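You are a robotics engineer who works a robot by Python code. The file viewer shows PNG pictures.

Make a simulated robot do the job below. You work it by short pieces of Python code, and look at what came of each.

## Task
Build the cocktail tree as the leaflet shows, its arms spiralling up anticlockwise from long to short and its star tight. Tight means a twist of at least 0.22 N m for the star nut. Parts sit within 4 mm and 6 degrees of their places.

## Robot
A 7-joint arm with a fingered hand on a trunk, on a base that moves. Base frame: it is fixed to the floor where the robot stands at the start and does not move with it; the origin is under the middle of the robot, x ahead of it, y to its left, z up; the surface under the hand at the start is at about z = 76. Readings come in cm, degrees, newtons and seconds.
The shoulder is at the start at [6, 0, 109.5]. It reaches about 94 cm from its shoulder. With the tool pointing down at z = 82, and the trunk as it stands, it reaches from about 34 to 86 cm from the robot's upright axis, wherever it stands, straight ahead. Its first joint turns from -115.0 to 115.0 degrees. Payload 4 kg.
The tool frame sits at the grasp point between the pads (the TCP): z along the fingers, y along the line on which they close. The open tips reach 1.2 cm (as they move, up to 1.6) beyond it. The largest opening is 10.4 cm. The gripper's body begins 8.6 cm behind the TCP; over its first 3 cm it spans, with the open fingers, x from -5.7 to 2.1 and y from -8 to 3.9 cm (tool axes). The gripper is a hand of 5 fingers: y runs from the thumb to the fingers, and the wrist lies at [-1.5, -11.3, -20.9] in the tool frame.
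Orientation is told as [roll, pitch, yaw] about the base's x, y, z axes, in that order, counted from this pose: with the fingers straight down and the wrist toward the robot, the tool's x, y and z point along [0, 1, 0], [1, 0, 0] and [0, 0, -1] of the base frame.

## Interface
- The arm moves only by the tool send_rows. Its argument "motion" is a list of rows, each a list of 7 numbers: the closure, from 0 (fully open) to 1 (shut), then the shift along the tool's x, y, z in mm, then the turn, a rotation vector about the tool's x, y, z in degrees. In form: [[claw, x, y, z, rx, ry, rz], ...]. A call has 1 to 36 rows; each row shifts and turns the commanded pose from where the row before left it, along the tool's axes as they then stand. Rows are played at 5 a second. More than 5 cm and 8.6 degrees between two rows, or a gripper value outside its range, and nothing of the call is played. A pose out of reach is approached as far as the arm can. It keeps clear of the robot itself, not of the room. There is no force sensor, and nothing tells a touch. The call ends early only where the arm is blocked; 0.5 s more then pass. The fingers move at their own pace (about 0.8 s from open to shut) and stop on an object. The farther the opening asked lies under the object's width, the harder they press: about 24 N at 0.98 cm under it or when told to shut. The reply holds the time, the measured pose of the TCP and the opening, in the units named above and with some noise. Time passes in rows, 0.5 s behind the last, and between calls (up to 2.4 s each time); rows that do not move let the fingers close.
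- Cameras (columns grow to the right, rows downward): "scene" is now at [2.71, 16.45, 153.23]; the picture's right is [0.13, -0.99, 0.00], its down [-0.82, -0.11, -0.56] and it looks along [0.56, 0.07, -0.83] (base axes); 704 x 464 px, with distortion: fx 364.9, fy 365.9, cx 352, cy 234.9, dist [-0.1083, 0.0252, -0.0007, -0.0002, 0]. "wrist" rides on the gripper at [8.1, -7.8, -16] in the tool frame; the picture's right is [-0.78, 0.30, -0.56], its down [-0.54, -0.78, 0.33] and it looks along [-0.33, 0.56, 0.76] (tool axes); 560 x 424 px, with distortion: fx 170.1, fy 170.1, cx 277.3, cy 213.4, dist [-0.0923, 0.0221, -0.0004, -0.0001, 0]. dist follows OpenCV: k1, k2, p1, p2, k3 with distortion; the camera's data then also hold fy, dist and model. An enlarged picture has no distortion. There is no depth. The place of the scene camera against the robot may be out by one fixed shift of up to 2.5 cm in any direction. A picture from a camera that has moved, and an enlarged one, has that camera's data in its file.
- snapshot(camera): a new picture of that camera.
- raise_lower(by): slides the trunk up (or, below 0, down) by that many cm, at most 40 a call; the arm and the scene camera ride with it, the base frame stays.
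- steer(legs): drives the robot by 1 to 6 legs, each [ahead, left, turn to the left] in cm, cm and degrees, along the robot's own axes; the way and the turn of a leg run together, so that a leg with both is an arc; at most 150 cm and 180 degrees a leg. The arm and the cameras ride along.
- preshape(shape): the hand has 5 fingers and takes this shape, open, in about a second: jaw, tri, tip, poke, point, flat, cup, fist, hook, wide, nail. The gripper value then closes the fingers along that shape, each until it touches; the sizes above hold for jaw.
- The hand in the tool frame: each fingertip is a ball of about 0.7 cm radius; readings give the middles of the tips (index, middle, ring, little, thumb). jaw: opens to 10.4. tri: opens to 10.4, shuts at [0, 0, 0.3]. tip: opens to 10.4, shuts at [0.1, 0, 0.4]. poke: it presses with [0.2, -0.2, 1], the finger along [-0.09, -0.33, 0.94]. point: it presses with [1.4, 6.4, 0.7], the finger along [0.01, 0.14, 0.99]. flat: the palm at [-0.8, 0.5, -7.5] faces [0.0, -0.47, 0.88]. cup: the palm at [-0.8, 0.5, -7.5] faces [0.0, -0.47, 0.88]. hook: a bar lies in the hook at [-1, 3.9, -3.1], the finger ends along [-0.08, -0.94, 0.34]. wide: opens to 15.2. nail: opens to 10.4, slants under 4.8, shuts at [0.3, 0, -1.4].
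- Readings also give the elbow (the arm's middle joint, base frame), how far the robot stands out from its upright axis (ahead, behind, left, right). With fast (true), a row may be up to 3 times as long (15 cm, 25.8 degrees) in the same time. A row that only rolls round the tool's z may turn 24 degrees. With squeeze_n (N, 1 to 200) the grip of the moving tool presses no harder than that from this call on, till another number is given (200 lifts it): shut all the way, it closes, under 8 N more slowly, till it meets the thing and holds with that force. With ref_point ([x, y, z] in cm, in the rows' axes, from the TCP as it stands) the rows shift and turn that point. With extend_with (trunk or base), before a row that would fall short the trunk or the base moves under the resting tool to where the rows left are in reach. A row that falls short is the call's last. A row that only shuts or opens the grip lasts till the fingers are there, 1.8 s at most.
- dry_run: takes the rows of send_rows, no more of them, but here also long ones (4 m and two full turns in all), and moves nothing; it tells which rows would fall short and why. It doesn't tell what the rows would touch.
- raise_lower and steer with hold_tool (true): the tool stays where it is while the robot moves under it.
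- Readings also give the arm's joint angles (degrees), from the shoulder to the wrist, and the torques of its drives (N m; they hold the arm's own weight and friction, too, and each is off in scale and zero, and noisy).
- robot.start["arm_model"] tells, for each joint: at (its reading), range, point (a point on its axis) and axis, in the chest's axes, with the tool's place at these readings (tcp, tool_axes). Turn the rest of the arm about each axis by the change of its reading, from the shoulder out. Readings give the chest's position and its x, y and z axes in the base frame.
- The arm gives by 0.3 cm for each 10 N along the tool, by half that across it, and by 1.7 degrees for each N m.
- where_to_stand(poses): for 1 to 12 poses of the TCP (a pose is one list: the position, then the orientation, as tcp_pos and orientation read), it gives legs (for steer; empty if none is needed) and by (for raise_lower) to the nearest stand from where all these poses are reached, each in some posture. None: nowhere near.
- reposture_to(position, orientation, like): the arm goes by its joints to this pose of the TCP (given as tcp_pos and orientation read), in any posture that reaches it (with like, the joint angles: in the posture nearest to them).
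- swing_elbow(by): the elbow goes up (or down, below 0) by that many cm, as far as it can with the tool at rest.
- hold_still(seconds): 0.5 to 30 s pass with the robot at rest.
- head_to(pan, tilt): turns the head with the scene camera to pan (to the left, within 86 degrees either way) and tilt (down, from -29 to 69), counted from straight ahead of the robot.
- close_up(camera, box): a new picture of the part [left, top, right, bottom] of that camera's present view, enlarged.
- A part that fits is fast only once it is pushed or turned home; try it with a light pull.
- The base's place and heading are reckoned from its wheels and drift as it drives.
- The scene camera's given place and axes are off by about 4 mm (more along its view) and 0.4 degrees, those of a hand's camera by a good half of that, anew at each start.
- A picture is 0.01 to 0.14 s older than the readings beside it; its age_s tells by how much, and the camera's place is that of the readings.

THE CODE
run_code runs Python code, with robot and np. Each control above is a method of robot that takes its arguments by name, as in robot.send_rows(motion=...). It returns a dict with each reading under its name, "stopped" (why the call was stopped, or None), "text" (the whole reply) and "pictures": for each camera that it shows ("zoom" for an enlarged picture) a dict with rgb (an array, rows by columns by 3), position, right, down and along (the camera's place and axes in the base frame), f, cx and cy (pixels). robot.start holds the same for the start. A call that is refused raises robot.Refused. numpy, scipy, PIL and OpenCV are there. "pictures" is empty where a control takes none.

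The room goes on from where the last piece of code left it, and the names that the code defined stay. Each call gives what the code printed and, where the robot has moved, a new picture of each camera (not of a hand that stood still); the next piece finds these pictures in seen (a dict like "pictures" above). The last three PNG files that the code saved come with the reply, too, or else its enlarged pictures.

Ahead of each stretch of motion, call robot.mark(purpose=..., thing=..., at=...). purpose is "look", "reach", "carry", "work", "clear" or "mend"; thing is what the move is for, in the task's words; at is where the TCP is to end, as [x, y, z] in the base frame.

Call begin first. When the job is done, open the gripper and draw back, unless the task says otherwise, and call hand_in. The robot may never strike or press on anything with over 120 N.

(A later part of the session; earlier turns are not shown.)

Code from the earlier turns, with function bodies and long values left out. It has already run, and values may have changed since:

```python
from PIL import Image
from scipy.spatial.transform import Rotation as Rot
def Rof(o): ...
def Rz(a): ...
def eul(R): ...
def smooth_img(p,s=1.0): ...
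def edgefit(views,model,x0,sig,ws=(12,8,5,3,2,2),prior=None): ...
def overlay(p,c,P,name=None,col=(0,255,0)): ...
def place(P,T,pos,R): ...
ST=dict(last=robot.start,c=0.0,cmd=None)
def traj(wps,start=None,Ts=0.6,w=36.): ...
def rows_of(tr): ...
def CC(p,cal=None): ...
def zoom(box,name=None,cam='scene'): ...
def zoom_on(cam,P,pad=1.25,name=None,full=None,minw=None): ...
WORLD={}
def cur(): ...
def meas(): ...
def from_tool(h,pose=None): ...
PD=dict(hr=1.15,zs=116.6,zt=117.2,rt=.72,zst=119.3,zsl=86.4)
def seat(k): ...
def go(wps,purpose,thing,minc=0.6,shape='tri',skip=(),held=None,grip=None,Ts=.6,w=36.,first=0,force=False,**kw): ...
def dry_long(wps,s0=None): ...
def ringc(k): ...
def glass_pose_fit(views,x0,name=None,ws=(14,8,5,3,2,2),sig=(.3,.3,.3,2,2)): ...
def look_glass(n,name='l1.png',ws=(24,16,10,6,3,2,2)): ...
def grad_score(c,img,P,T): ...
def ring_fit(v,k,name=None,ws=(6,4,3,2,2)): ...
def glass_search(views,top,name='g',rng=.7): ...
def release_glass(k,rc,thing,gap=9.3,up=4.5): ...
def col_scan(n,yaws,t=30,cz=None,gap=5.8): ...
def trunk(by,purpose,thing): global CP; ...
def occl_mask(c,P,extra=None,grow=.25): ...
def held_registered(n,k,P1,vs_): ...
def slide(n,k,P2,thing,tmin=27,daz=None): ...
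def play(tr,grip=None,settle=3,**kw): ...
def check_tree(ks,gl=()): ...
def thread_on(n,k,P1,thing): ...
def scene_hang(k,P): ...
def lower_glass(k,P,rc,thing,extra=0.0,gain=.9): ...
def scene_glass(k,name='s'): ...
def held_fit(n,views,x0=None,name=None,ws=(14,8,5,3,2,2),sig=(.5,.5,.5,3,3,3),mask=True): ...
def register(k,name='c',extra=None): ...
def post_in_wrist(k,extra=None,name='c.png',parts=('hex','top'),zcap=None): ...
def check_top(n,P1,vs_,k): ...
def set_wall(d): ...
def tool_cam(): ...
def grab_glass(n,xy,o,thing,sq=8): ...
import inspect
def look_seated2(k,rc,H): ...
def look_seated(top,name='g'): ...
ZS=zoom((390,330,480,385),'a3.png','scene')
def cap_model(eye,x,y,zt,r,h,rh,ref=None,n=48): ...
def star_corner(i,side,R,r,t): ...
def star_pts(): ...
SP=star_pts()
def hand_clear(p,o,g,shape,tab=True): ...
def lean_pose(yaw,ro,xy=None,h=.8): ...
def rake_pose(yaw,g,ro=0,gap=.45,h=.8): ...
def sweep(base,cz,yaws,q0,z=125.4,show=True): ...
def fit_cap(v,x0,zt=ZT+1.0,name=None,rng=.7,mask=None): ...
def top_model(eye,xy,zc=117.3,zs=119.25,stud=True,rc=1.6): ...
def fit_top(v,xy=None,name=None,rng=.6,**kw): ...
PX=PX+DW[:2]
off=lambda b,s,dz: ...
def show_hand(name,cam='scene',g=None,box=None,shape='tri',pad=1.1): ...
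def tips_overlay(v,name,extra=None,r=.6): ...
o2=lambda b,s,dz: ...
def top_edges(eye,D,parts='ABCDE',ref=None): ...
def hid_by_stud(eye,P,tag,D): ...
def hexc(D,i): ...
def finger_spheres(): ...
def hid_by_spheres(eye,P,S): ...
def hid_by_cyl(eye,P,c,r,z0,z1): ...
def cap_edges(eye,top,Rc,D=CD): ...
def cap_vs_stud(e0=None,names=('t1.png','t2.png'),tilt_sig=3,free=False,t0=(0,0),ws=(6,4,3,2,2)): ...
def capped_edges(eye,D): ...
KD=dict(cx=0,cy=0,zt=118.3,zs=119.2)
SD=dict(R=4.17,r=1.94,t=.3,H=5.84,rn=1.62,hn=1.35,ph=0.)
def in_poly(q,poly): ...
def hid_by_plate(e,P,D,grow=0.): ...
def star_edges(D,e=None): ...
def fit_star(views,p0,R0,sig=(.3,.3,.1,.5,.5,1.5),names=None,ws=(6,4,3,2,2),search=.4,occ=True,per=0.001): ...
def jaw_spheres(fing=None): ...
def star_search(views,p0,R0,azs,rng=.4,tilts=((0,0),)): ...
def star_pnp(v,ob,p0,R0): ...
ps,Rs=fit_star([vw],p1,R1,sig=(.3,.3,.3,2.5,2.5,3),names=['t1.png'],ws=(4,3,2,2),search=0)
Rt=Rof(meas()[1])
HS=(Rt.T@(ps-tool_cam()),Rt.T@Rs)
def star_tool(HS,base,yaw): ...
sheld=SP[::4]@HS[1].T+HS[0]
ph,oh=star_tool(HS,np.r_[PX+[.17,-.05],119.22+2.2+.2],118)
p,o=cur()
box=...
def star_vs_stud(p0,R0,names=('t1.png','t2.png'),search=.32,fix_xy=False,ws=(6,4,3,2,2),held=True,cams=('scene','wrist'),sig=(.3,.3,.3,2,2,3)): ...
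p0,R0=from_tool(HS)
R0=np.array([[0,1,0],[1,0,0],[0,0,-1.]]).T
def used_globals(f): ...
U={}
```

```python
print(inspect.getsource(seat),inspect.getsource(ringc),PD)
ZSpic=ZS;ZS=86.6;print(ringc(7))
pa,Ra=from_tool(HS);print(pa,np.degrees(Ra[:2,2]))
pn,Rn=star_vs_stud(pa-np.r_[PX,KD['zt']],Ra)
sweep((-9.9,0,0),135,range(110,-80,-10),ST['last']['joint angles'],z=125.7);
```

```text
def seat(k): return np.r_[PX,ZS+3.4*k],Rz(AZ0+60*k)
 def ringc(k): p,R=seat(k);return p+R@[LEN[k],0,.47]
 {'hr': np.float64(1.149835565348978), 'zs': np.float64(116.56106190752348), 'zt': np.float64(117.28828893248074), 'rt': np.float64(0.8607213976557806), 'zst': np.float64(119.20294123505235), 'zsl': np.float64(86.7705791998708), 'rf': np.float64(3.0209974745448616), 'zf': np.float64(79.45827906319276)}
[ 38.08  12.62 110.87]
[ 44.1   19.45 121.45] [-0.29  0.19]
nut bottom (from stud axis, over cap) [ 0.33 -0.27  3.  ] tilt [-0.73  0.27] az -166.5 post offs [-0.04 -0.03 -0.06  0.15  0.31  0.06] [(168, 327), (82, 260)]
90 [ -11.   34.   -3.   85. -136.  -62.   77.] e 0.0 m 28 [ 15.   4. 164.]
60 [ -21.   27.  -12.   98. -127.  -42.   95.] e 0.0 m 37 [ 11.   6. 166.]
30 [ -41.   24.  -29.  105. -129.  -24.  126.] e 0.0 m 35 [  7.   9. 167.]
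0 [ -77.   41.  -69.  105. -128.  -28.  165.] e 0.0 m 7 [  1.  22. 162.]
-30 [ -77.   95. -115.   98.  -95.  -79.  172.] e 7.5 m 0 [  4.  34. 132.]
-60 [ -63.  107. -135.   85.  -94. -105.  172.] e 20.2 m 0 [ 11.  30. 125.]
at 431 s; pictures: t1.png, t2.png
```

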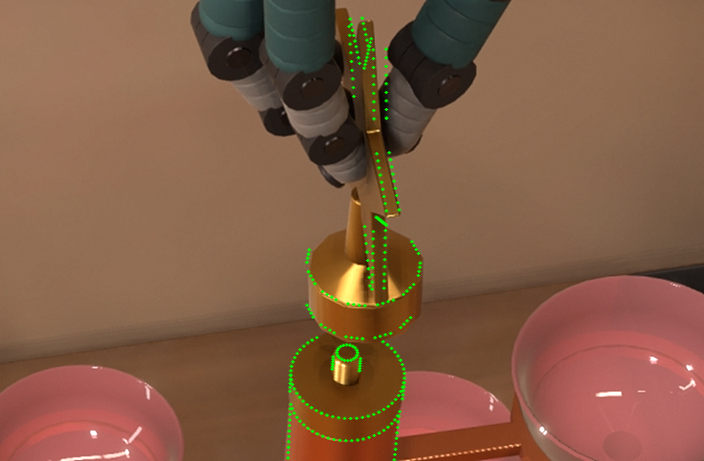

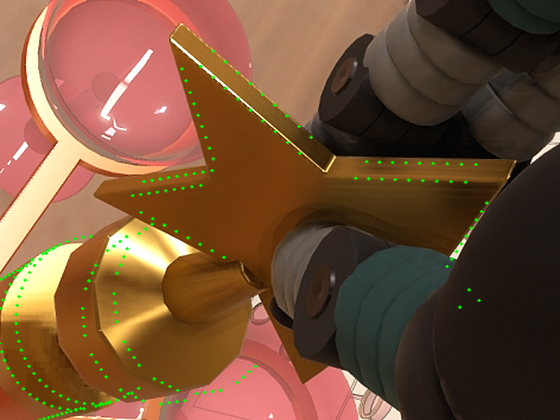

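```python
q0=ST['last']['joint angles']
for cz in(135,141):
    print(cz);out=sweep((-9.9,0,0),cz,range(120,200,5),q0,z=125.3,show=False)
    for y,q,e,el in out[::2]: print(y,q.round(0),'e %.1f'%e,el.round(0))
    out=sweep((-9.9,0,0),cz,range(165,-25,-5),out[9][1],z=125.3,show=False)
    for y,q,e,el in out[1::4]: print(y,q.round(0),'e %.1f'%e,el.round(0))
p,o=cur()
for ys_ in([150,165,175,185,195],[60,30,15,5,-5,-15,-30,-45,-62]):
    dry_long([(np.r_[p[:2],125.3],(0,0,y)) for y in ys_])
vs=zoom_on('scene',np.array([np.r_[PX,117],np.r_[PX,133]]),1.05,name='t1.png');vw=zoom((205,210,305,290),'t2.png','wrist')
Image.fromarray(np.clip(vs['rgb'][:,220:480]*1.6,0,255).astype(np.uint8)).resize((780,1383),Image.LANCZOS).save('t1.png')
Image.fromarray(np.clip(vw['rgb']*1.4,0,255).astype(np.uint8)).resize((2*vw['rgb'].shape[1],2*vw['rgb'].shape[0]),Image.LANCZOS).save('t2.png');print(vs['rgb'].shape,vw['rgb'].shape)
```

```text
135
120 [  -8.   43.    5.   71. -148.  -81.   62.] e 0.0 [ 20.   3. 160.]
130 [ -12.   46.   -1.   66. -148.  -88.   55.] e 0.0 [ 21.   5. 159.]
140 [ -16.   49.   -6.   61. -148.  -95.   47.] e 0.0 [ 21.   7. 158.]
150 [ -20.   51.  -11.   57. -148. -101.   39.] e 0.0 [ 22.   9. 157.]
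160 [ -23.   54.  -16.   53. -149. -107.   30.] e 0.0 [ 22.  11. 156.]
170 [ -26.   56.  -21.   50. -150. -111.   21.] e 0.0 [ 22.  13. 155.]
180 [ -30.   58.  -26.   48. -151. -114.   11.] e 0.0 [ 22.  15. 154.]
190 [ -33.   59.  -31.   47. -153. -115.    1.] e 0.7 [ 21.  16. 153.]
160 [ -26.   55.  -23.   53. -144. -108.   28.] e 0.0 [ 22.  13. 155.]
140 [ -28.   52.  -29.   61. -133. -101.   40.] e 0.0 [ 20.  13. 157.]
120 [ -30.   47.  -33.   71. -124.  -92.   51.] e 0.0 [ 18.  13. 159.]
100 [ -33.   43.  -38.   81. -117.  -81.   61.] e 0.0 [ 16.  13. 161.]
80 [ -39.   39.  -43.   90. -111.  -69.   72.] e 0.0 [ 13.  14. 162.]
60 [ -47.   36.  -49.   98. -106.  -56.   85.] e 0.0 [ 10.  15. 163.]
40 [ -57.   34.  -56.  104. -104.  -43.  101.] e 0.0 [  7.  17. 164.]
20 [ -70.   38.  -66.  106. -106.  -34.  125.] e 0.0 [  4.  20. 162.]
0 [ -81.   53.  -81.  106. -109.  -39.  154.] e 0.0 [  1.  27. 156.]
-20 [ -82.   83. -103.  102.  -99.  -64.  172.] e 2.7 [  1.  34. 139.]
141
120 [  -8.   48.    5.   73. -147.  -75.   58.] e 0.0 [ 22.   4. 164.]
130 [ -12.   51.   -1.   68. -147.  -82.   51.] e 0.0 [ 22.   6. 163.]
140 [ -17.   53.   -7.   64. -146.  -89.   43.] e 0.0 [ 23.   8. 162.]
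150 [ -21.   56.  -13.   60. -146.  -96.   35.] e 0.0 [ 23.  10. 161.]
160 [ -24.   58.  -18.   56. -147. -101.   27.] e 0.0 [ 23.  12. 159.]
170 [ -28.   61.  -23.   53. -147. -105.   18.] e 0.0 [ 23.  14. 158.]
180 [ -31.   62.  -29.   51. -148. -108.    8.] e 0.0 [ 22.  16. 157.]
190 [ -35.   64.  -34.   50. -149. -110.   -2.] e 0.0 [ 22.  18. 156.]
160 [ -28.   59.  -25.   56. -141. -103.   24.] e 0.0 [ 23.  14. 159.]
140 [ -29.   57.  -31.   64. -130.  -96.   35.] e 0.0 [ 22.  14. 160.]
120 [ -31.   53.  -35.   73. -121.  -88.   45.] e 0.0 [ 20.  14. 162.]
100 [ -34.   49.  -38.   83. -112.  -78.   55.] e 0.0 [ 18.  15. 164.]
80 [ -38.   45.  -42.   92. -105.  -66.   65.] e 0.0 [ 15.  15. 166.]
60 [-45.  42. -45. 100. -97. -53.  76.] e 0.0 [ 13.  16. 167.]
40 [-52.  40. -49. 106. -92. -40.  89.] e 0.0 [ 10.  18. 168.]
20 [-61.  40. -53. 109. -94. -27. 111.] e 0.0 [  7.  20. 168.]
0 [ -75.   51.  -67.  108. -105.  -26.  148.] e 0.0 [  3.  26. 163.]
-20 [-83.  82. -93. 104. -97. -54. 172.] e 2.8 [  0.  34. 146.]
every row is in reach
would fall short: row 7, 8, 9 (row 7: joint 7 at its end (1 is at the shoulder); short by 0.1 cm and 14.0 degrees; another posture of the arm reaches the last pose; with extend_with the robot looks for a place from which the rows are in reach)
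(461, 704, 3) (420, 560, 3)
at 431 s; pictures: scene, wrist, t1.png, t2.png
```

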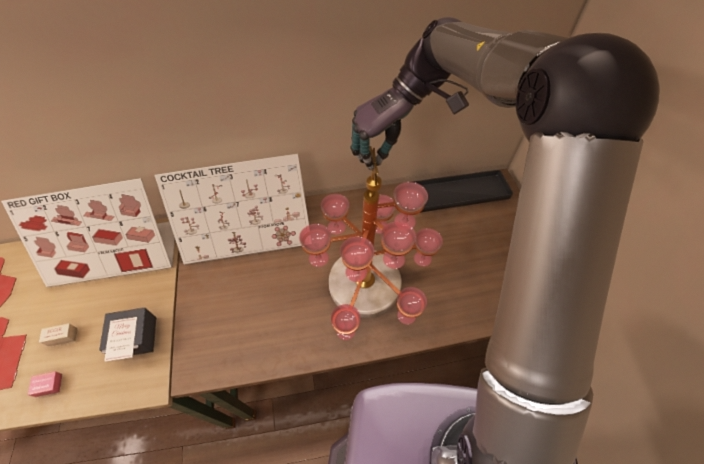

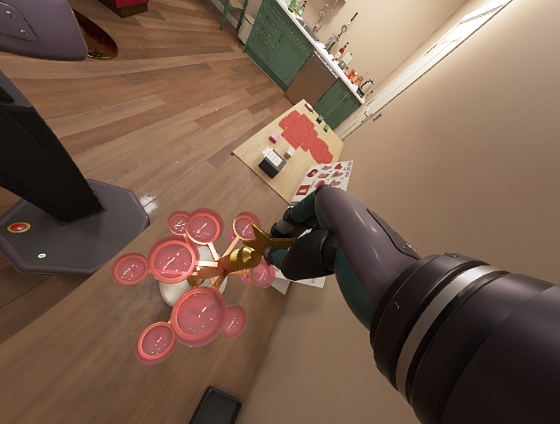

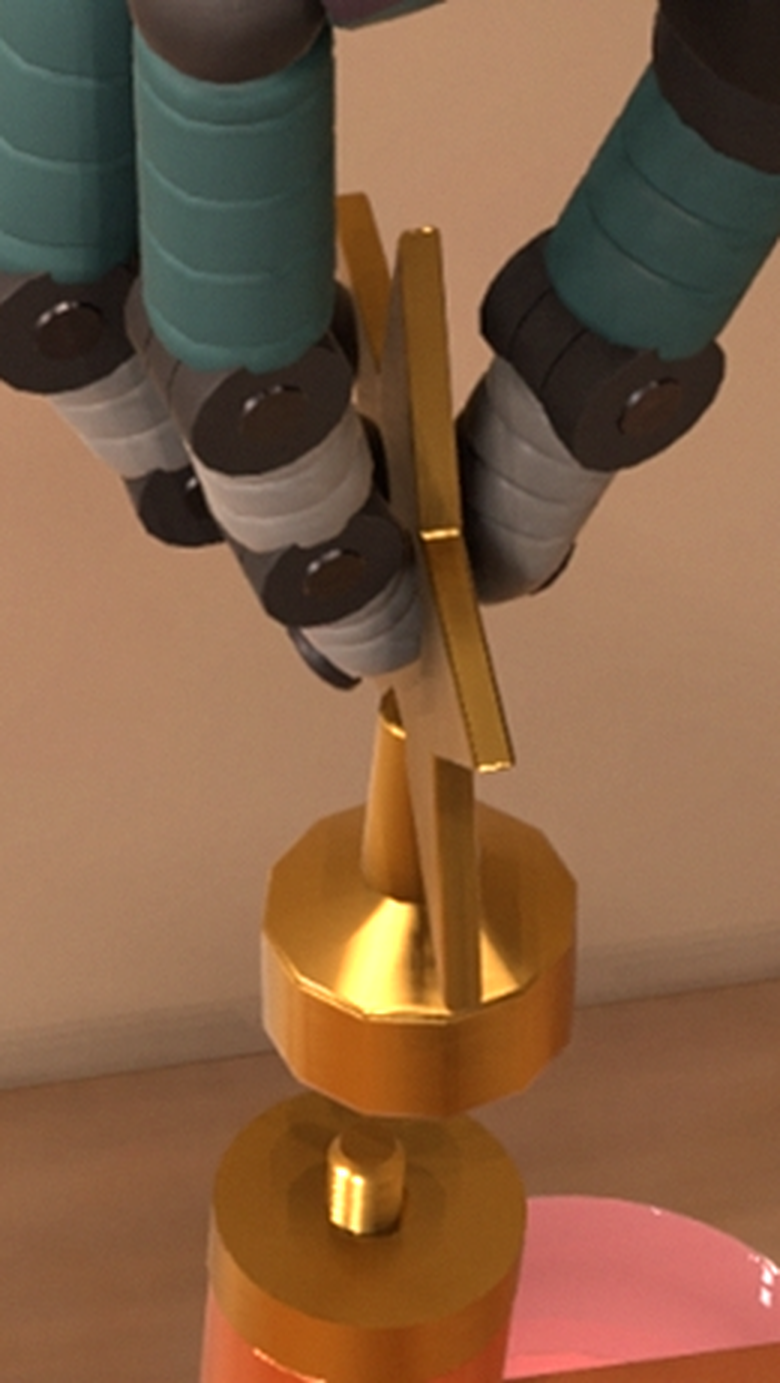

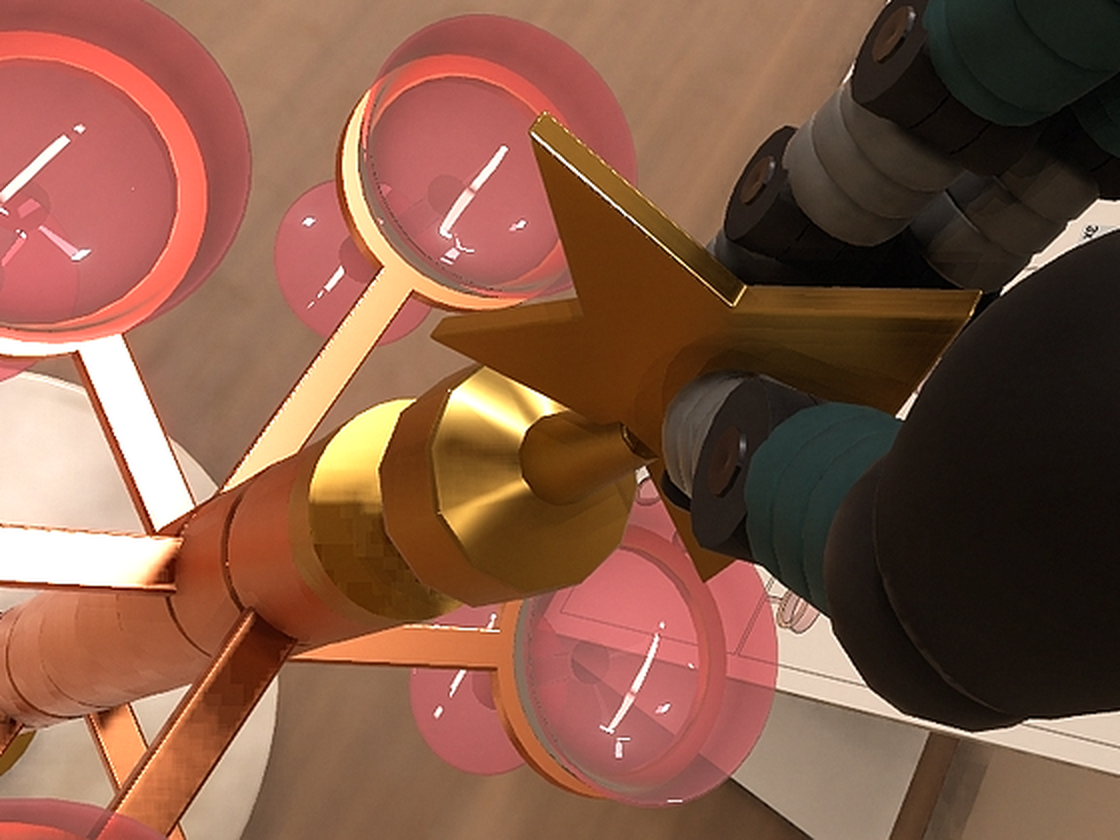

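```python
obw=[(2,1,529,131),(2,-1,545,111),(1,1,735,307),(1,-1,745,287),(0,1,972,317),(0,-1,981,290),(3,1,583,316),(3,-1,577,298),(4,1,431,337),(4,-1,444,317),(6,1,705,582)]
obw=[(i,s,(u+.5)/2-.5,(w+.5)/2-.5) for i,s,u,w in obw]
obs_=[(0,-1,404,231),(0,1,438,230),(1,-1,420,535),(1,1,459,534),(2,-1,477,771),(2,1,514,766),(4,-1,445,1008),(4,1,481,1007),(8,-1,335,196),(8,1,367,194)]
obs_=[(i,s,(u+.5)/3-.5+220,(w+.5)/3-.5) for i,s,u,w in obs_]
p1,R1=star_pnp(vw,obw,pa,Ra);p2,R2=star_pnp(vs,obs_,pa,Ra)
pn,Rn=star_vs_stud(p1-np.r_[PX,KD['zt']]-[.15,.25,.05],R1,search=.24)
```

```text
pnp [ 44.16  18.97 121.45] [1.65 3.42] -164.11046391735098 rms 2.0324455081825543
pnp [ 44.12  18.96 121.33] [1.56 3.12] -164.61980494878213 rms 0.5214659555468191
nut bottom (from stud axis, over cap) [ 0.   -0.42  3.1 ] tilt [1.64 3.25] az -163.7 post offs [-0.13 -0.03  0.06  0.13  0.29 -0.23] [(196, 328), (84, 249)]
at 431 s; pictures: t1.png, t2.png
```

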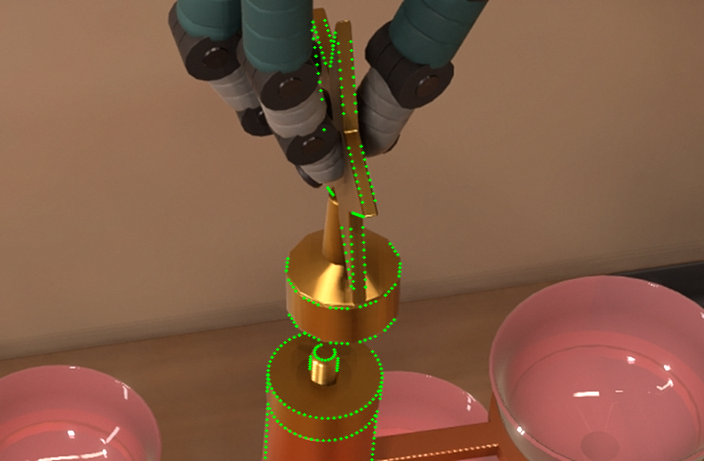

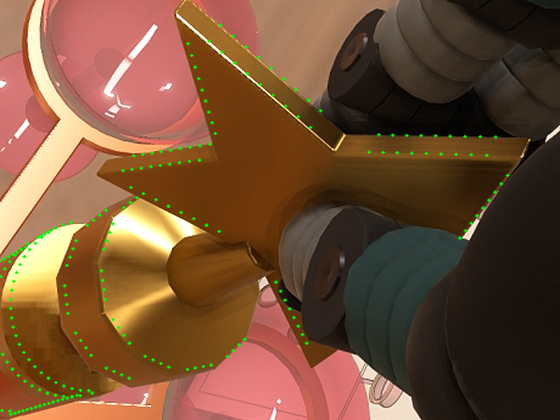

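```python
def fit_capped(v,b0,Rb,name=None,search=.4,zsig=.08,S=None):
    c=CC(v);eye=c['position'];O=np.r_[PX,0];P,T,tag=capped_edges(eye-O,KD);P=P+O
    m=~hid_by_cyl(eye,P,b0,1.75,b0[2]-.05,b0[2]+1.5)&~hid_by_plate(Rb.T@(eye-b0),(P-b0)@Rb,SD,.15)&(P[:,2]<b0[2]+.05)
    if S is not None: m&=~hid_by_spheres(eye,P,S)
    P,T=P[m],T[m];img=smooth_img(v,2.);gs=np.arange(-search,search+.01,.03);b=max((grad_score(c,img,P+[a,b,0],T),a,b) for a in gs for b in gs)
    x,info=edgefit([v],lambda x,i,ref:(c,P+x,T),[b[1],b[2],0],[.2,.2,zsig],ws=(4,3,2,2));overlay(v,c,P+x,name);print('post off',v['kind'],x.round(3),info);return x
b0=p1.copy();t,o=meas();S=jaw_spheres();S=np.c_[S[:,:3]@Rof(o).T+t,S[:,3]]
bx=np.array([np.r_[PX+[a,b],z] for a in(-1.6,1.6) for b in(-1.6,1.6) for z in(112,123)])
vpw=zoom_on('wrist',bx,1.0,minw=(20,15));vps=zoom_on('scene',bx[1::2].tolist()+[np.r_[PX,113]],1.0,minw=(20,15))
fit_capped(vpw,b0,R1,'t1.png');fit_capped(vps,b0,R1,'t2.png')
vsw=zoom_on('wrist',place(SP,SP,p1,R1)[0][SP[:,0]>-2.6],1.05);p3,R3=fit_star([vsw],p1,R1,sig=(.3,.3,.3,2,2,3),names=['t3.png'],ws=(5,4,3,2,2),search=0)
vss=zoom_on('scene',place(SP,SP,p1,R1)[0],1.05);p4,R4=fit_star([vss],p2,R2,sig=(.3,.3,.05,2,2,3),ws=(4,3,2,2),search=0)
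```

```text
post off wrist [ 0.17 -0.05  0.1 ] [(78, 121)]
post off scene [ 0.03 -0.04 -0.02] [(99, 171)]
star base [ 44.19  19.01 121.4 ] tilt [1.47 3.52] az -164.0 [(109, 131)]
star base [ 44.07  18.95 121.35] tilt [1.54 3.21] az -163.6 [(107, 162)]
at 431 s; pictures: t1.png, t2.png, t3.png
```

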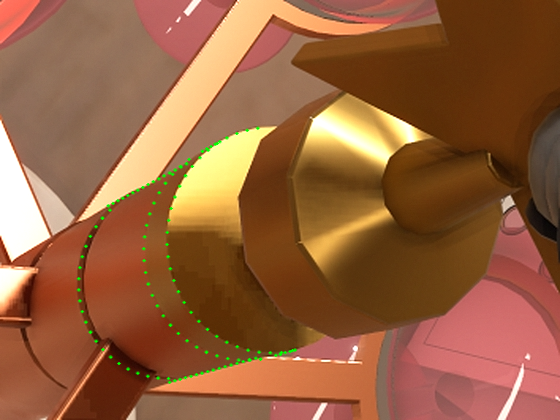

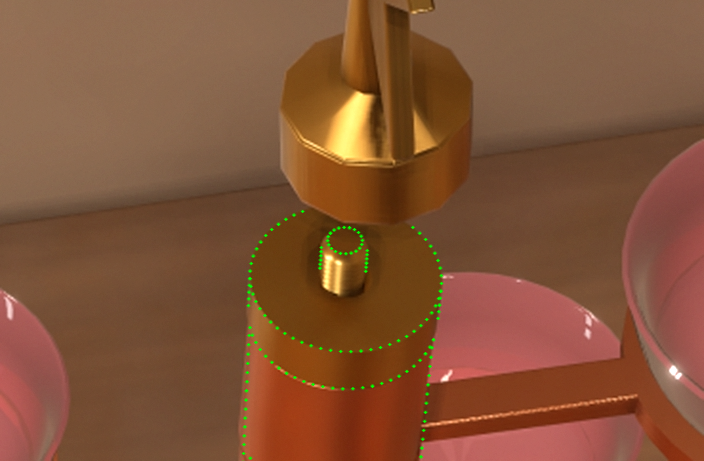

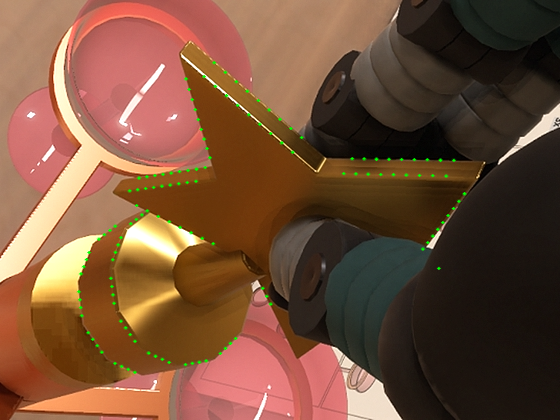

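```python
def nut_vs_stud(pa,Ra,cams=('scene','wrist'),search=.2,show=('t1.png','t2.png'),sig=(.3,.3,.3,2,2,3),ws=(8,5,4,3,2,2)):
    """pa,Ra: guess of the star in the base frame. Returns nut bottom relative to stud axis/cap top, and the star's axes"""
    t,o=meas();t=.5*(t+tool_cam());S=jaw_spheres();S=np.c_[S[:,:3]@Rof(o).T+t,S[:,3]];out=[]
    for cam,nm in zip(cams,show):
        bx=np.array([np.r_[PX+[a,b],z] for a in(-1.6,1.6) for b in(-1.6,1.6) for z in(113,pa[2]+1.5)]);Pw=place(SP,SP,pa,Ra)[0]
        vp=zoom_on(cam,bx,1.0,minw=(20,15));vs=zoom_on(cam,Pw if cam=='scene' else Pw[(Pw-t)@Rof(o)[:,0]>-2.6],1.06)
        sg=list(sig);sg[2]=.05 if cam=='scene' else sig[2]
        p,R=fit_star([vs],pa,Ra,sig=sg,ws=ws,search=search);x=fit_capped(vp,p,R,S=S)
        va=zoom_on(cam,np.vstack([bx,Pw[Pw[:,2]<pa[2]+7]]),1.0);c=CC(va);P,T,m,_=star_edges(SD,R.T@(c['position']-p));Q,_,_=capped_edges(c['position']-np.r_[PX,0],KD);Q=Q+np.r_[PX,0]+x
        overlay(va,c,np.vstack([place(P[m],T[m],p,R)[0],Q[~hid_by_cyl(c['position'],Q,p,1.65,p[2],p[2]+1.5)&(Q[:,2]<p[2]+.05)]]),nm)
        d=p-c['position'];d/=np.linalg.norm(d);out.append((p-x-np.r_[PX,KD['zt']],R,np.eye(3)-.97*np.outer(d,d),x))
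    X=np.linalg.solve(sum(a[2] for a in out),sum(a[2]@a[0] for a in out));R=Rot.from_matrix([a[1] for a in out]).mean().as_matrix()
    print('NUT',X.round(3),'each',[a[0].round(2).tolist() for a in out],'tilt',np.degrees(R[:2,2]),'az %.1f'%np.degrees(np.arctan2(R[1,0],R[0,0])));ST['poff']=[a[3] for a in out];return X,R
def move_star(X,R,Xt,gain=.9):
    """commanded pose that takes the nut from X to Xt and sets it upright"""
    p,o=cur();t=.5*(meas()[0]+tool_cam());b=np.r_[PX+[.08,-.03],KD['zt']+.03]+X;D=Rot.from_rotvec(gain*np.cross(R[:,2],[0,0,1])).as_matrix()
    return p+(b+D@(t-b)-t)+(np.array(Xt)-X),eul(D@Rof(o)),D@R
X=np.array([.02,-.37,3.03]);R=Rot.from_matrix([R3,R4]).mean().as_matrix()
p2,o2_,Rg=move_star(X,R,[0,0,.92+.35],gain=1.0);p,o=cur();print(p2-p,o2_)
r=go([(p2+[0,0,.9],o2_,None,3),(p2,o2_,None,3)],'carry','star nut',shape='jaw',Ts=.4,w=8)
X,R=nut_vs_stud(np.r_[PX+[.08,-.03],KD['zt']+1.27],Rg)
```

```text
[-0.19 -0.02 -1.75] [ -1.95  -4.36 118.15]
clear: hand-post 6.0@6, hand-cap 7.0@6, hand-T8 8.2@6, hand-H8 9.9@6, hand-T7 11.6@6 | joint margin (np.float64(16.5), 0.0) q end [ -12.   42.   -6.   73. -137.  -84.   56.]
t 432.9 tcp [43.74, 19.28, 126.27] [-1.9, -4.2, 117.9] gap 0.0 stop None 
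 q [-3.0, 41.5, 9.3, 73.9, -145.9, -79.3, 61.2] elbow [19.21, 0.79, 161.08] chest [-9.72, 0.16, 135.02] 
 tips [[0.46, 0.75, 0.4], [-1.13, 0.48, 0.38], [-2.76, 0.21, 0.23], [-4.21, 0.21, -1.19], [0.03, -0.71, 0.2]] tq [1.14, -28.18, 0.59, -6.7, 1.06, -0.54, 0.14]
 off aim [-0.11 -0.01 -0.07] [ 0.05  0.16 -0.25]
star base [ 43.98  19.16 119.57] tilt [0.63 0.2 ] az -164.6 [(116, 157)]
post off scene [ 0.03 -0.04 -0.02] [(63, 124)]
star base [ 44.12  19.41 119.75] tilt [0.35 0.46] az -163.9 [(117, 133)]
post off wrist [0.23 0.2  0.08] [(90, 120)]
NUT [-0.12 -0.18  1.37] each [[-0.06, -0.18, 1.3], [-0.12, -0.17, 1.37]] tilt [0.49 0.33] az -164.2
at 433 s; pictures: scene, wrist, t1.png, t2.png
```

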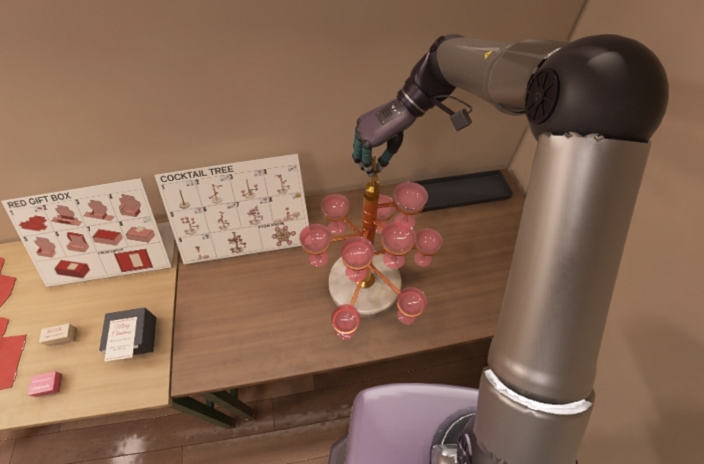

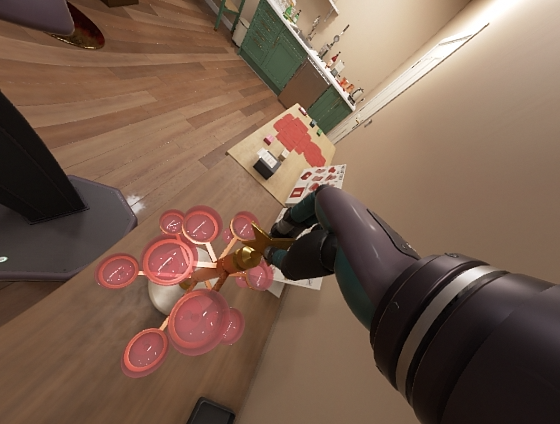

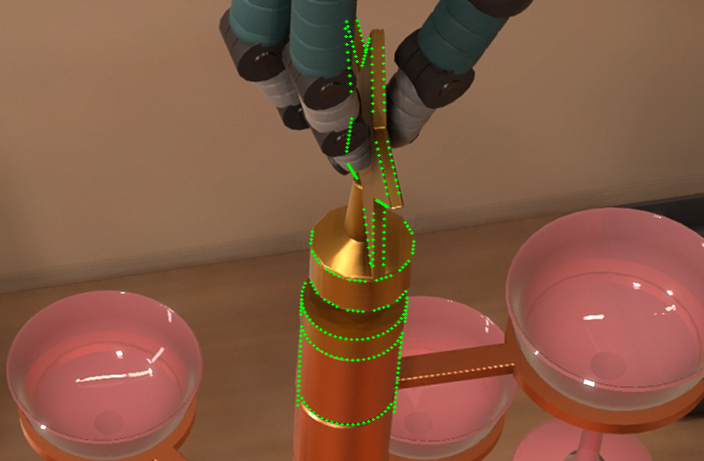

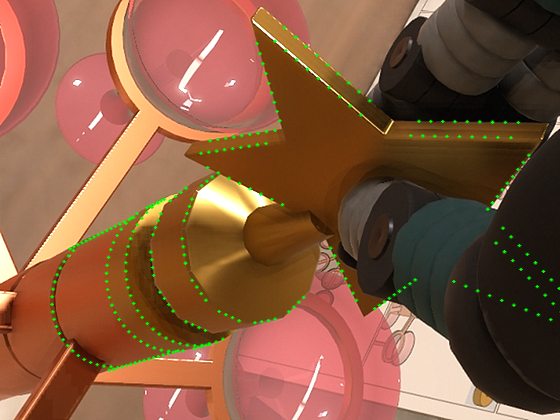

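```python
X=np.array([-.10,-.18,1.35]);p2,o2_,Rg=move_star(X,R,[0,0,1.0],gain=.7);p,o=cur();print(p2-p,o2_)
r=go([(p2+[0,0,.15],o2_,None,1),(p2,o2_,None,1)],'carry','star nut',shape='jaw',Ts=.4,w=8)
X,R=nut_vs_stud(np.r_[PX+[.08,-.03],KD['zt']+1.0],Rg)
```

```text
[ 0.06  0.15 -0.35] [ -2.36  -4.4  118.18]
clear: hand-post 5.6@5, hand-cap 6.6@5, hand-T8 7.8@5, hand-H8 9.7@5, hand-T7 11.2@5 | joint margin (np.float64(18.9), 0.0) q end [ -11.   42.   -4.   73. -138.  -82.   56.]
t 434.0 tcp [43.71, 19.54, 125.88] [-2.3, -4.0, 117.8] gap 0.0 stop None 
 q [-3.2, 41.6, 9.3, 74.2, -145.8, -78.5, 60.9] elbow [19.35, 1.04, 161.09] chest [-9.72, 0.16, 135.02] 
 tips [[0.46, 0.75, 0.4], [-1.13, 0.48, 0.38], [-2.75, 0.13, 0.02], [-4.21, 0.21, -1.19], [0.03, -0.71, 0.2]] tq [0.78, -28.27, 0.64, -6.6, 1.1, -0.41, 0.15]
 off aim [-0.2   0.1  -0.11] [ 0.06  0.4  -0.38]
star base [ 44.2   19.44 119.31] tilt [-0.61 -0.35] az -164.8 [(112, 159)]
post off scene [ 0.   -0.05 -0.01] [(60, 123)]
star base [ 44.19  19.66 119.11] tilt [0.83 1.  ] az -162.2 [(73, 136)]
post off wrist [0.27 0.11 0.18] [(87, 120)]
NUT [-0.07  0.01  1.13] each [[0.19, 0.09, 1.02], [-0.09, 0.17, 0.62]] tilt [0.12 0.32] az -163.5
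at 434 s; pictures: scene, wrist, t1.png, t2.png
```

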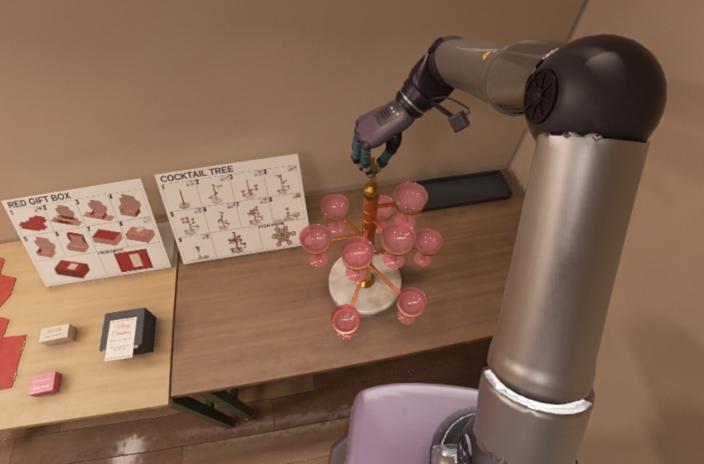

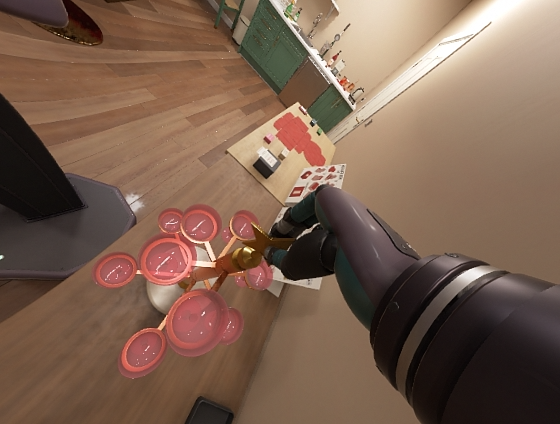

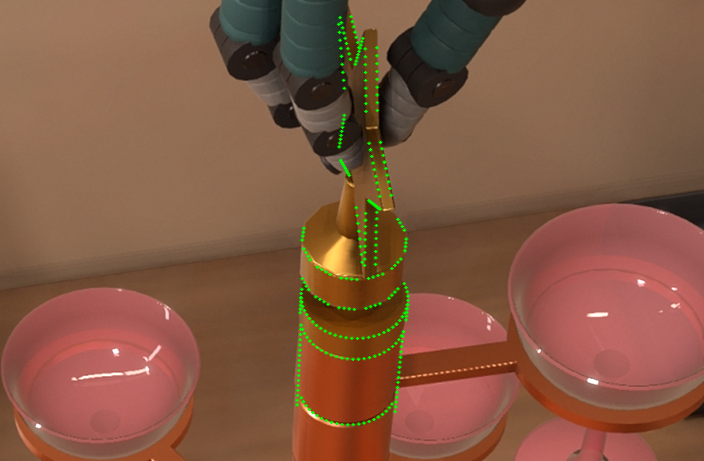

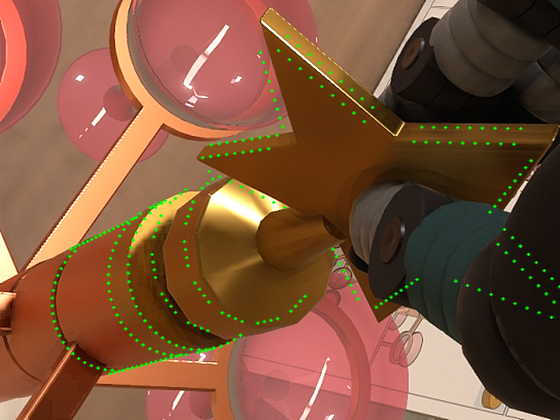

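```python
import io,contextlib
def fit_star_ms(v,pa,Ra,sig=(.3,.3,.3,2,2,3),name=None,n=10,spread=(.15,.15,.15,1,1,1.5),only=None,seed=0):
    c=CC(v);t,o=meas();t=.5*(t+tool_cam());S=jaw_spheres();S=np.c_[S[:,:3]@Rof(o).T+t,S[:,3]]
    P0,T0,m,tg=star_edges(SD,Ra.T@(c['position']-pa));m=m&~hid_by_spheres(c['position'],place(P0,T0,pa,Ra)[0],S)
    if only: m&=np.isin(tg,only)
    if v['kind']=='wrist': m&=~((place(P0,T0,pa,Ra)[0]-t)@Rof(o)[:,0]<-1.2)|(P0[:,2]<4)|(abs(P0[:,0])<1.2)
    P0,T0=P0[m],T0[m];piv=np.array([0,0,.7 if only else 4.]);img=smooth_img(v,1.5);rng=np.random.default_rng(seed)
    def pose(x): R=Rot.from_rotvec(np.radians(x[3:6])).as_matrix()@Ra;return pa+x[:3]+Ra@piv-R@piv,R
    model=lambda x,i,ref:(c,*place(P0,T0,*pose(x)))
    cand=[rng.normal(size=6)*np.array(spread) for k in range(1500)]+[np.zeros(6)];im3=smooth_img(v,3.)
    cand=sorted(cand,key=lambda x:-grad_score(c,im3,*place(P0,T0,*pose(x))))[:n];res=[]
    for x0 in cand:
        x,info=edgefit([v],model,x0,sig,ws=(5,3,2,2),prior=np.zeros(6));res.append((info[0][0]+grad_score(c,img,*place(P0,T0,*pose(x))),x,info))
    sc,x,info=max(res,key=lambda a:a[0]);p,R=pose(x);overlay(v,c,place(P0,T0,p,R)[0],name)
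    print(v['kind'],'star base',p,'tilt',np.degrees(R[:2,2]),'az %.1f'%np.degrees(np.arctan2(R[1,0],R[0,0])),info);return p,R
def nut_vs_stud(pa,Ra,cams=('scene','wrist'),show=('t1.png','t2.png'),spread=(.15,.15,.15,1,1,1.5)):
    t,o=meas();t=.5*(t+tool_cam());S=jaw_spheres();S=np.c_[S[:,:3]@Rof(o).T+t,S[:,3]];out=[]
    for cam,nm in zip(cams,show):
        bx=np.array([np.r_[PX+[a,b],z] for a in(-1.6,1.6) for b in(-1.6,1.6) for z in(113,pa[2]+1.5)]);Pw=place(SP,SP,pa,Ra)[0]
        vp=zoom_on(cam,bx,1.0,minw=(20,15));vs=zoom_on(cam,Pw if cam=='scene' else Pw[(Pw-t)@Rof(o)[:,0]>-2.6],1.06);sp=np.array(spread,float)
        if cam=='scene': sp[2]=.01
        p,R=fit_star_ms(vs,pa+([0,0,0] if cam=='scene' else [.1,.1,.05]),Ra,sig=(.3,.3,.04 if cam=='scene' else .3,2,2,3),spread=sp,n=6);x=fit_capped(vp,p,R,S=S)
        va=zoom_on(cam,np.vstack([bx[1::2],np.r_[PX,115.5],Pw[Pw[:,2]<pa[2]+(4 if cam=='scene' else 7)]]),1.0,minw=(20,15));c=CC(va);P,T,m,_=star_edges(SD,R.T@(c['position']-p));Q,_,_=capped_edges(c['position']-np.r_[PX,0],KD);Q=Q+np.r_[PX,0]+x
        overlay(va,c,np.vstack([place(P[m],T[m],p,R)[0],Q[~hid_by_cyl(c['position'],Q,p,1.65,p[2],p[2]+1.5)&(Q[:,2]<p[2]+.05)]]),nm)
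        d=p-c['position'];d/=np.linalg.norm(d);out.append((p-x-np.r_[PX,KD['zt']],R,np.eye(3)-.97*np.outer(d,d),x))
    X=np.linalg.solve(sum(a[2] for a in out),sum(a[2]@a[0] for a in out));R=Rot.from_matrix([a[1] for a in out]).mean().as_matrix()
    print('NUT',X.round(3),'each',[a[0].round(2).tolist() for a in out],'tilt',np.degrees(R[:2,2]),'az %.1f'%np.degrees(np.arctan2(R[1,0],R[0,0])));ST['poff']=[a[3] for a in out];return X,R
X,R=nut_vs_stud(np.r_[PX+[.05,-.03],KD['zt']+1.03],Rg)
```

```text
scene star base [ 44.17  19.44 119.33] tilt [-0.62 -0.35] az -164.8 [(118, 159)]
post off scene [-0.   -0.05 -0.01] [(64, 123)]
wrist star base [ 44.37  19.59 119.6 ] tilt [-0.84 -0.06] az -164.3 [(117, 132)]
post off wrist [0.26 0.1  0.19] [(86, 123)]
NUT [0.1  0.09 1.11] each [[0.17, 0.09, 1.05], [0.1, 0.09, 1.1]] tilt [-0.73 -0.2 ] az -164.5
at 434 s; pictures: t1.png, t2.png
```

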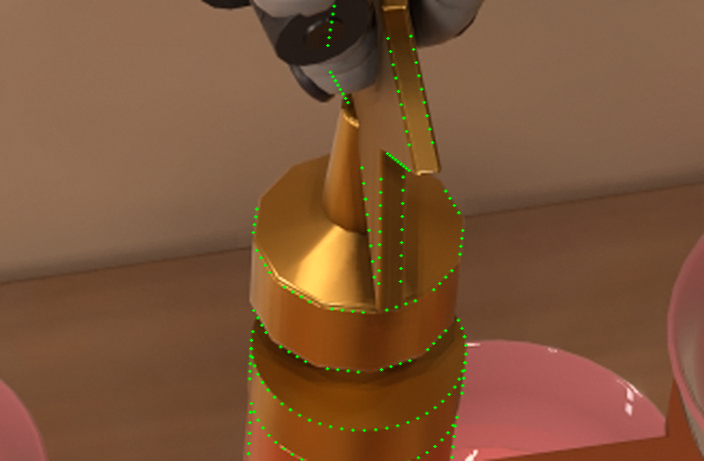

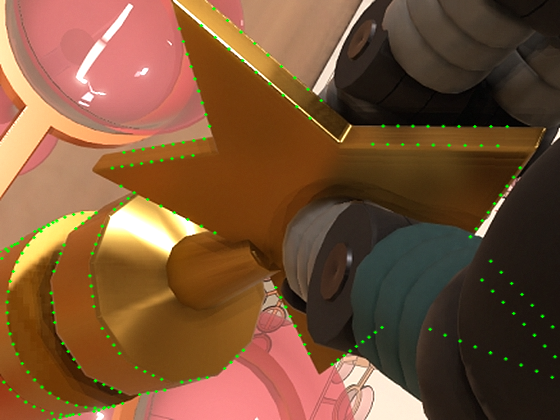

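```python
p2,o2_,Rg=move_star(X,R,[0.02,0.02,.95],gain=.5);p,o=cur();print(p2-p,o2_)
r=go([(p2,o2_,None,.6),(p2-[0,0,.32],o2_,None,.8)],'carry','star nut',shape='jaw',Ts=.4,w=8)
X,R=nut_vs_stud(np.r_[PX+[.05,-.03],KD['zt']+.8],Rg)
```

```text
[-0.04 -0.06 -0.16] [ -1.99  -4.48 118.15]
clear: hand-post 5.2@6, hand-cap 6.2@6, hand-T8 7.3@6, hand-H8 9.2@6, hand-T7 10.7@6 | joint margin (np.float64(19.1), 0.0) q end [ -12.   43.   -6.   73. -137.  -83.   56.]
t 435.3 tcp [43.74, 19.49, 125.36] [-2.4, -4.0, 117.9] gap 0.0 stop None 
 q [-3.2, 41.9, 9.2, 74.5, -145.8, -78.1, 60.5] elbow [19.39, 1.26, 160.92] chest [-9.72, 0.16, 135.02] 
 tips [[0.46, 0.75, 0.4], [-1.13, 0.48, 0.38], [-2.75, 0.13, 0.02], [-4.21, 0.21, -1.19], [0.03, -0.71, 0.2]] tq [0.85, -28.87, 0.65, -6.12, 1.09, -0.4, 0.14]
 off aim [-0.13  0.1  -0.15] [-0.41  0.48 -0.25]
scene star base [ 43.96  19.42 119.1 ] tilt [-0.94 -0.46] az -164.4 [(123, 159)]
post off scene [-0.02 -0.03 -0.  ] [(59, 119)]
wrist star base [ 44.2   19.53 119.2 ] tilt [-0.61 -0.81] az -164.7 [(108, 131)]
post off wrist [0.15 0.12 0.13] [(83, 119)]
NUT [0.05 0.05 0.71] each [[-0.03, 0.05, 0.8], [0.05, 0.02, 0.76]] tilt [-0.78 -0.63] az -164.6
at 435 s; pictures: scene, wrist, t1.png, t2.png
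```

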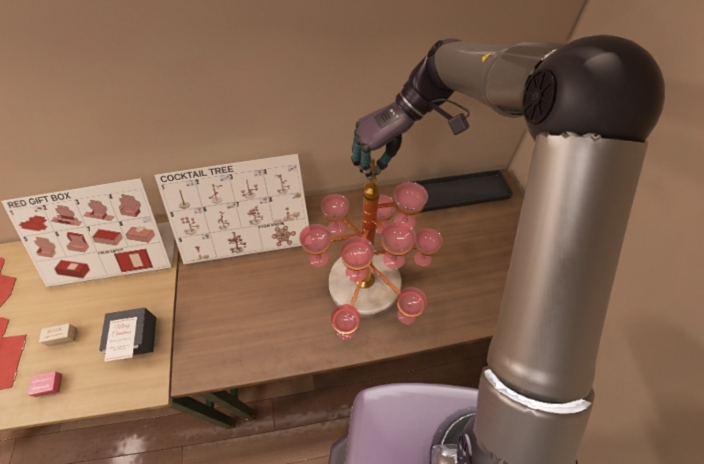

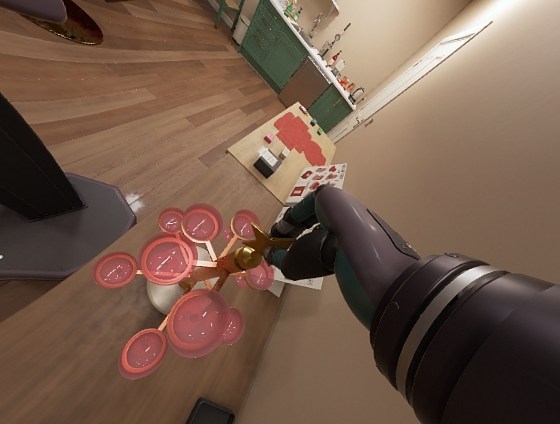

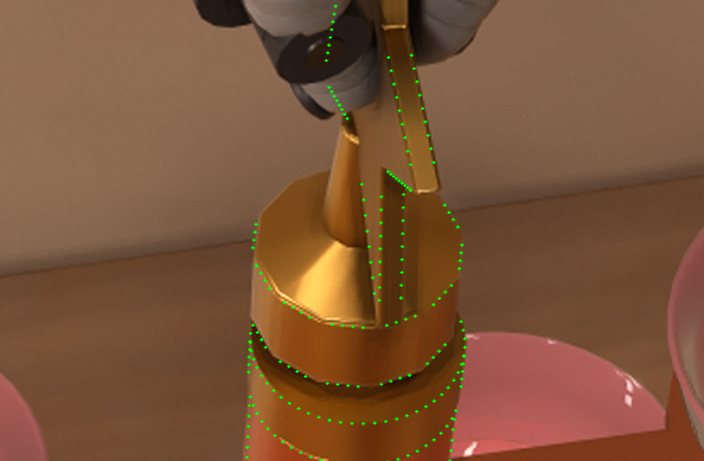

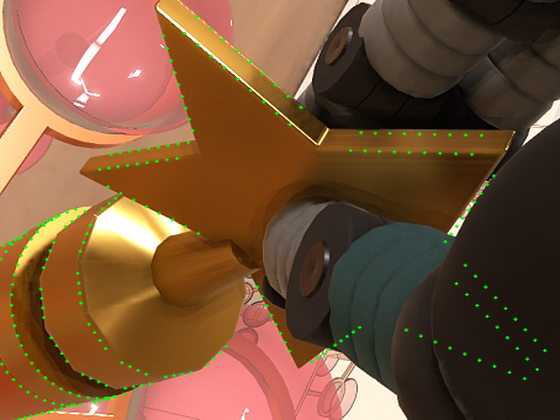

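```python
p,o=cur()
r=go([(p+[-.02,-.02,-.35],o,None,.7)],'carry','star nut',shape='jaw',Ts=.4,w=8)
X,R=nut_vs_stud(np.r_[PX+[.02,-.03],KD['zt']+.55],R)
```

```text
clear: hand-post 4.8@5, hand-cap 5.8@5, hand-T8 7.0@5, hand-H8 8.9@5, hand-T7 10.4@5 | joint margin (np.float64(19.1), 0.0) q end [ -11.   43.   -4.   74. -138.  -82.   56.]
t 436.5 tcp [43.8, 19.53, 125.11] [-2.4, -4.0, 117.9] gap 0.0 stop None 
 q [-3.2, 42.0, 9.1, 74.7, -145.7, -77.8, 60.1] elbow [19.37, 1.54, 161.11] chest [-9.72, 0.19, 135.02] 
 tips [[0.41, 0.73, 0.38], [-1.13, 0.48, 0.38], [-2.84, 0.23, -0.03], [-4.21, 0.21, -1.19], [-0.12, -0.72, 0.19]] tq [1.71, -26.11, -0.13, -5.41, 0.43, -0.58, 0.14]
 off aim [-0.05  0.16 -0.05] [-0.41  0.48 -0.25]
scene star base [ 43.89  19.38 118.85] tilt [-0.03 -0.13] az -164.7 [(122, 159)]
post off scene [0.04 0.01 0.02] [(48, 111)]
wrist star base [ 44.22  19.48 118.79] tilt [-0.24  0.09] az -164.3 [(116, 132)]
post off wrist [0.18 0.02 0.15] [(80, 112)]
NUT [-0.01  0.01  0.38] each [[-0.16, -0.02, 0.52], [0.03, 0.07, 0.34]] tilt [-0.13 -0.02] az -164.5
at 437 s; pictures: scene, wrist, t1.png, t2.png
```

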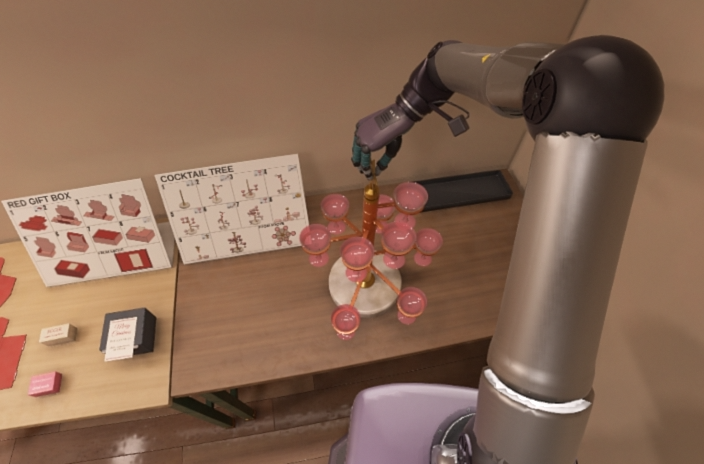

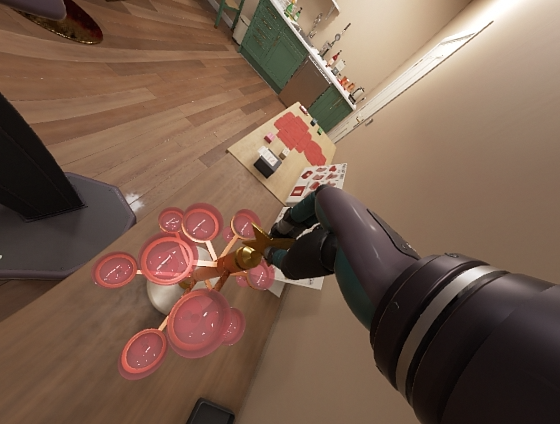

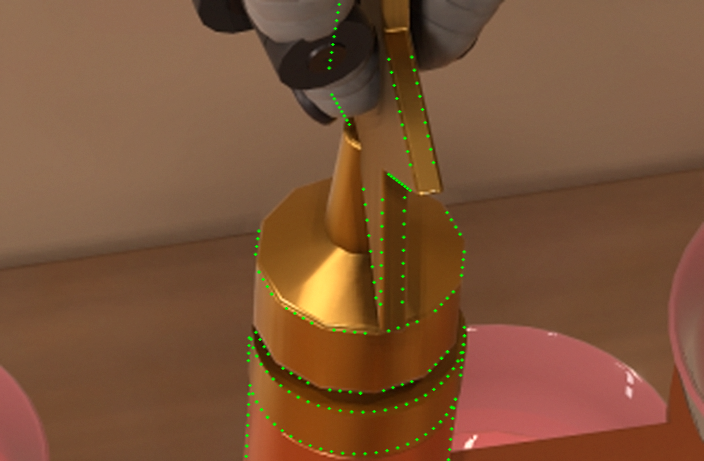

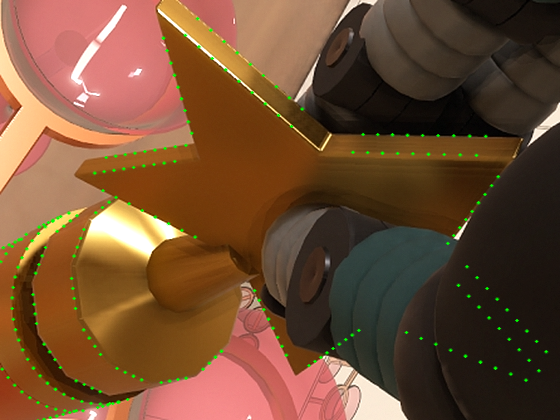

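```python
s_=robot.snapshot(camera='wrist');print([k for k in s_ if k!='pictures'])
p,o=cur();tc=tool_cam();ax=p[:2]+(np.array([44.20,19.45])-tc[:2]);print('cmd',p,o,'tool_cam',tc,'axis in cmd frame',ax)
def turn_wps(p,o,ax,ang,dz=0,step=10,c=None,v=50):
    W=[];n=int(np.ceil(abs(ang)/step))
    for a in np.linspace(0,ang,n+1)[1:]:
        q=np.r_[ax+(Rz(a)@np.r_[p[:2]-ax,0])[:2],p[2]+dz*a/ang];W.append((q,(o[0],o[1],o[2]+a),c,v))
    return W
W=turn_wps(p,o,ax,-105,dz=0.0)
tr=traj(W,Ts=.6,w=38);print(len(tr),robot.dry_run(motion=rows_of(tr))['text'])
```

```text
['stopped', 'text', 'taken']
cmd [ 43.85  19.37 125.16] [ -1.99  -4.48 118.15] tool_cam [ 43.91  19.38 125.31] axis in cmd frame [44.13 19.43]
18 every row is in reach
fingertips at the last pose, as now bent (base frame): [[44.6, 20.4, 124.7], [44.8, 18.9, 124.7], [44.8, 17.2, 125.2], [45.0, 15.8, 126.4], [43.4, 19.6, 124.7]]
at 437 s; pictures: scene, wrist
```

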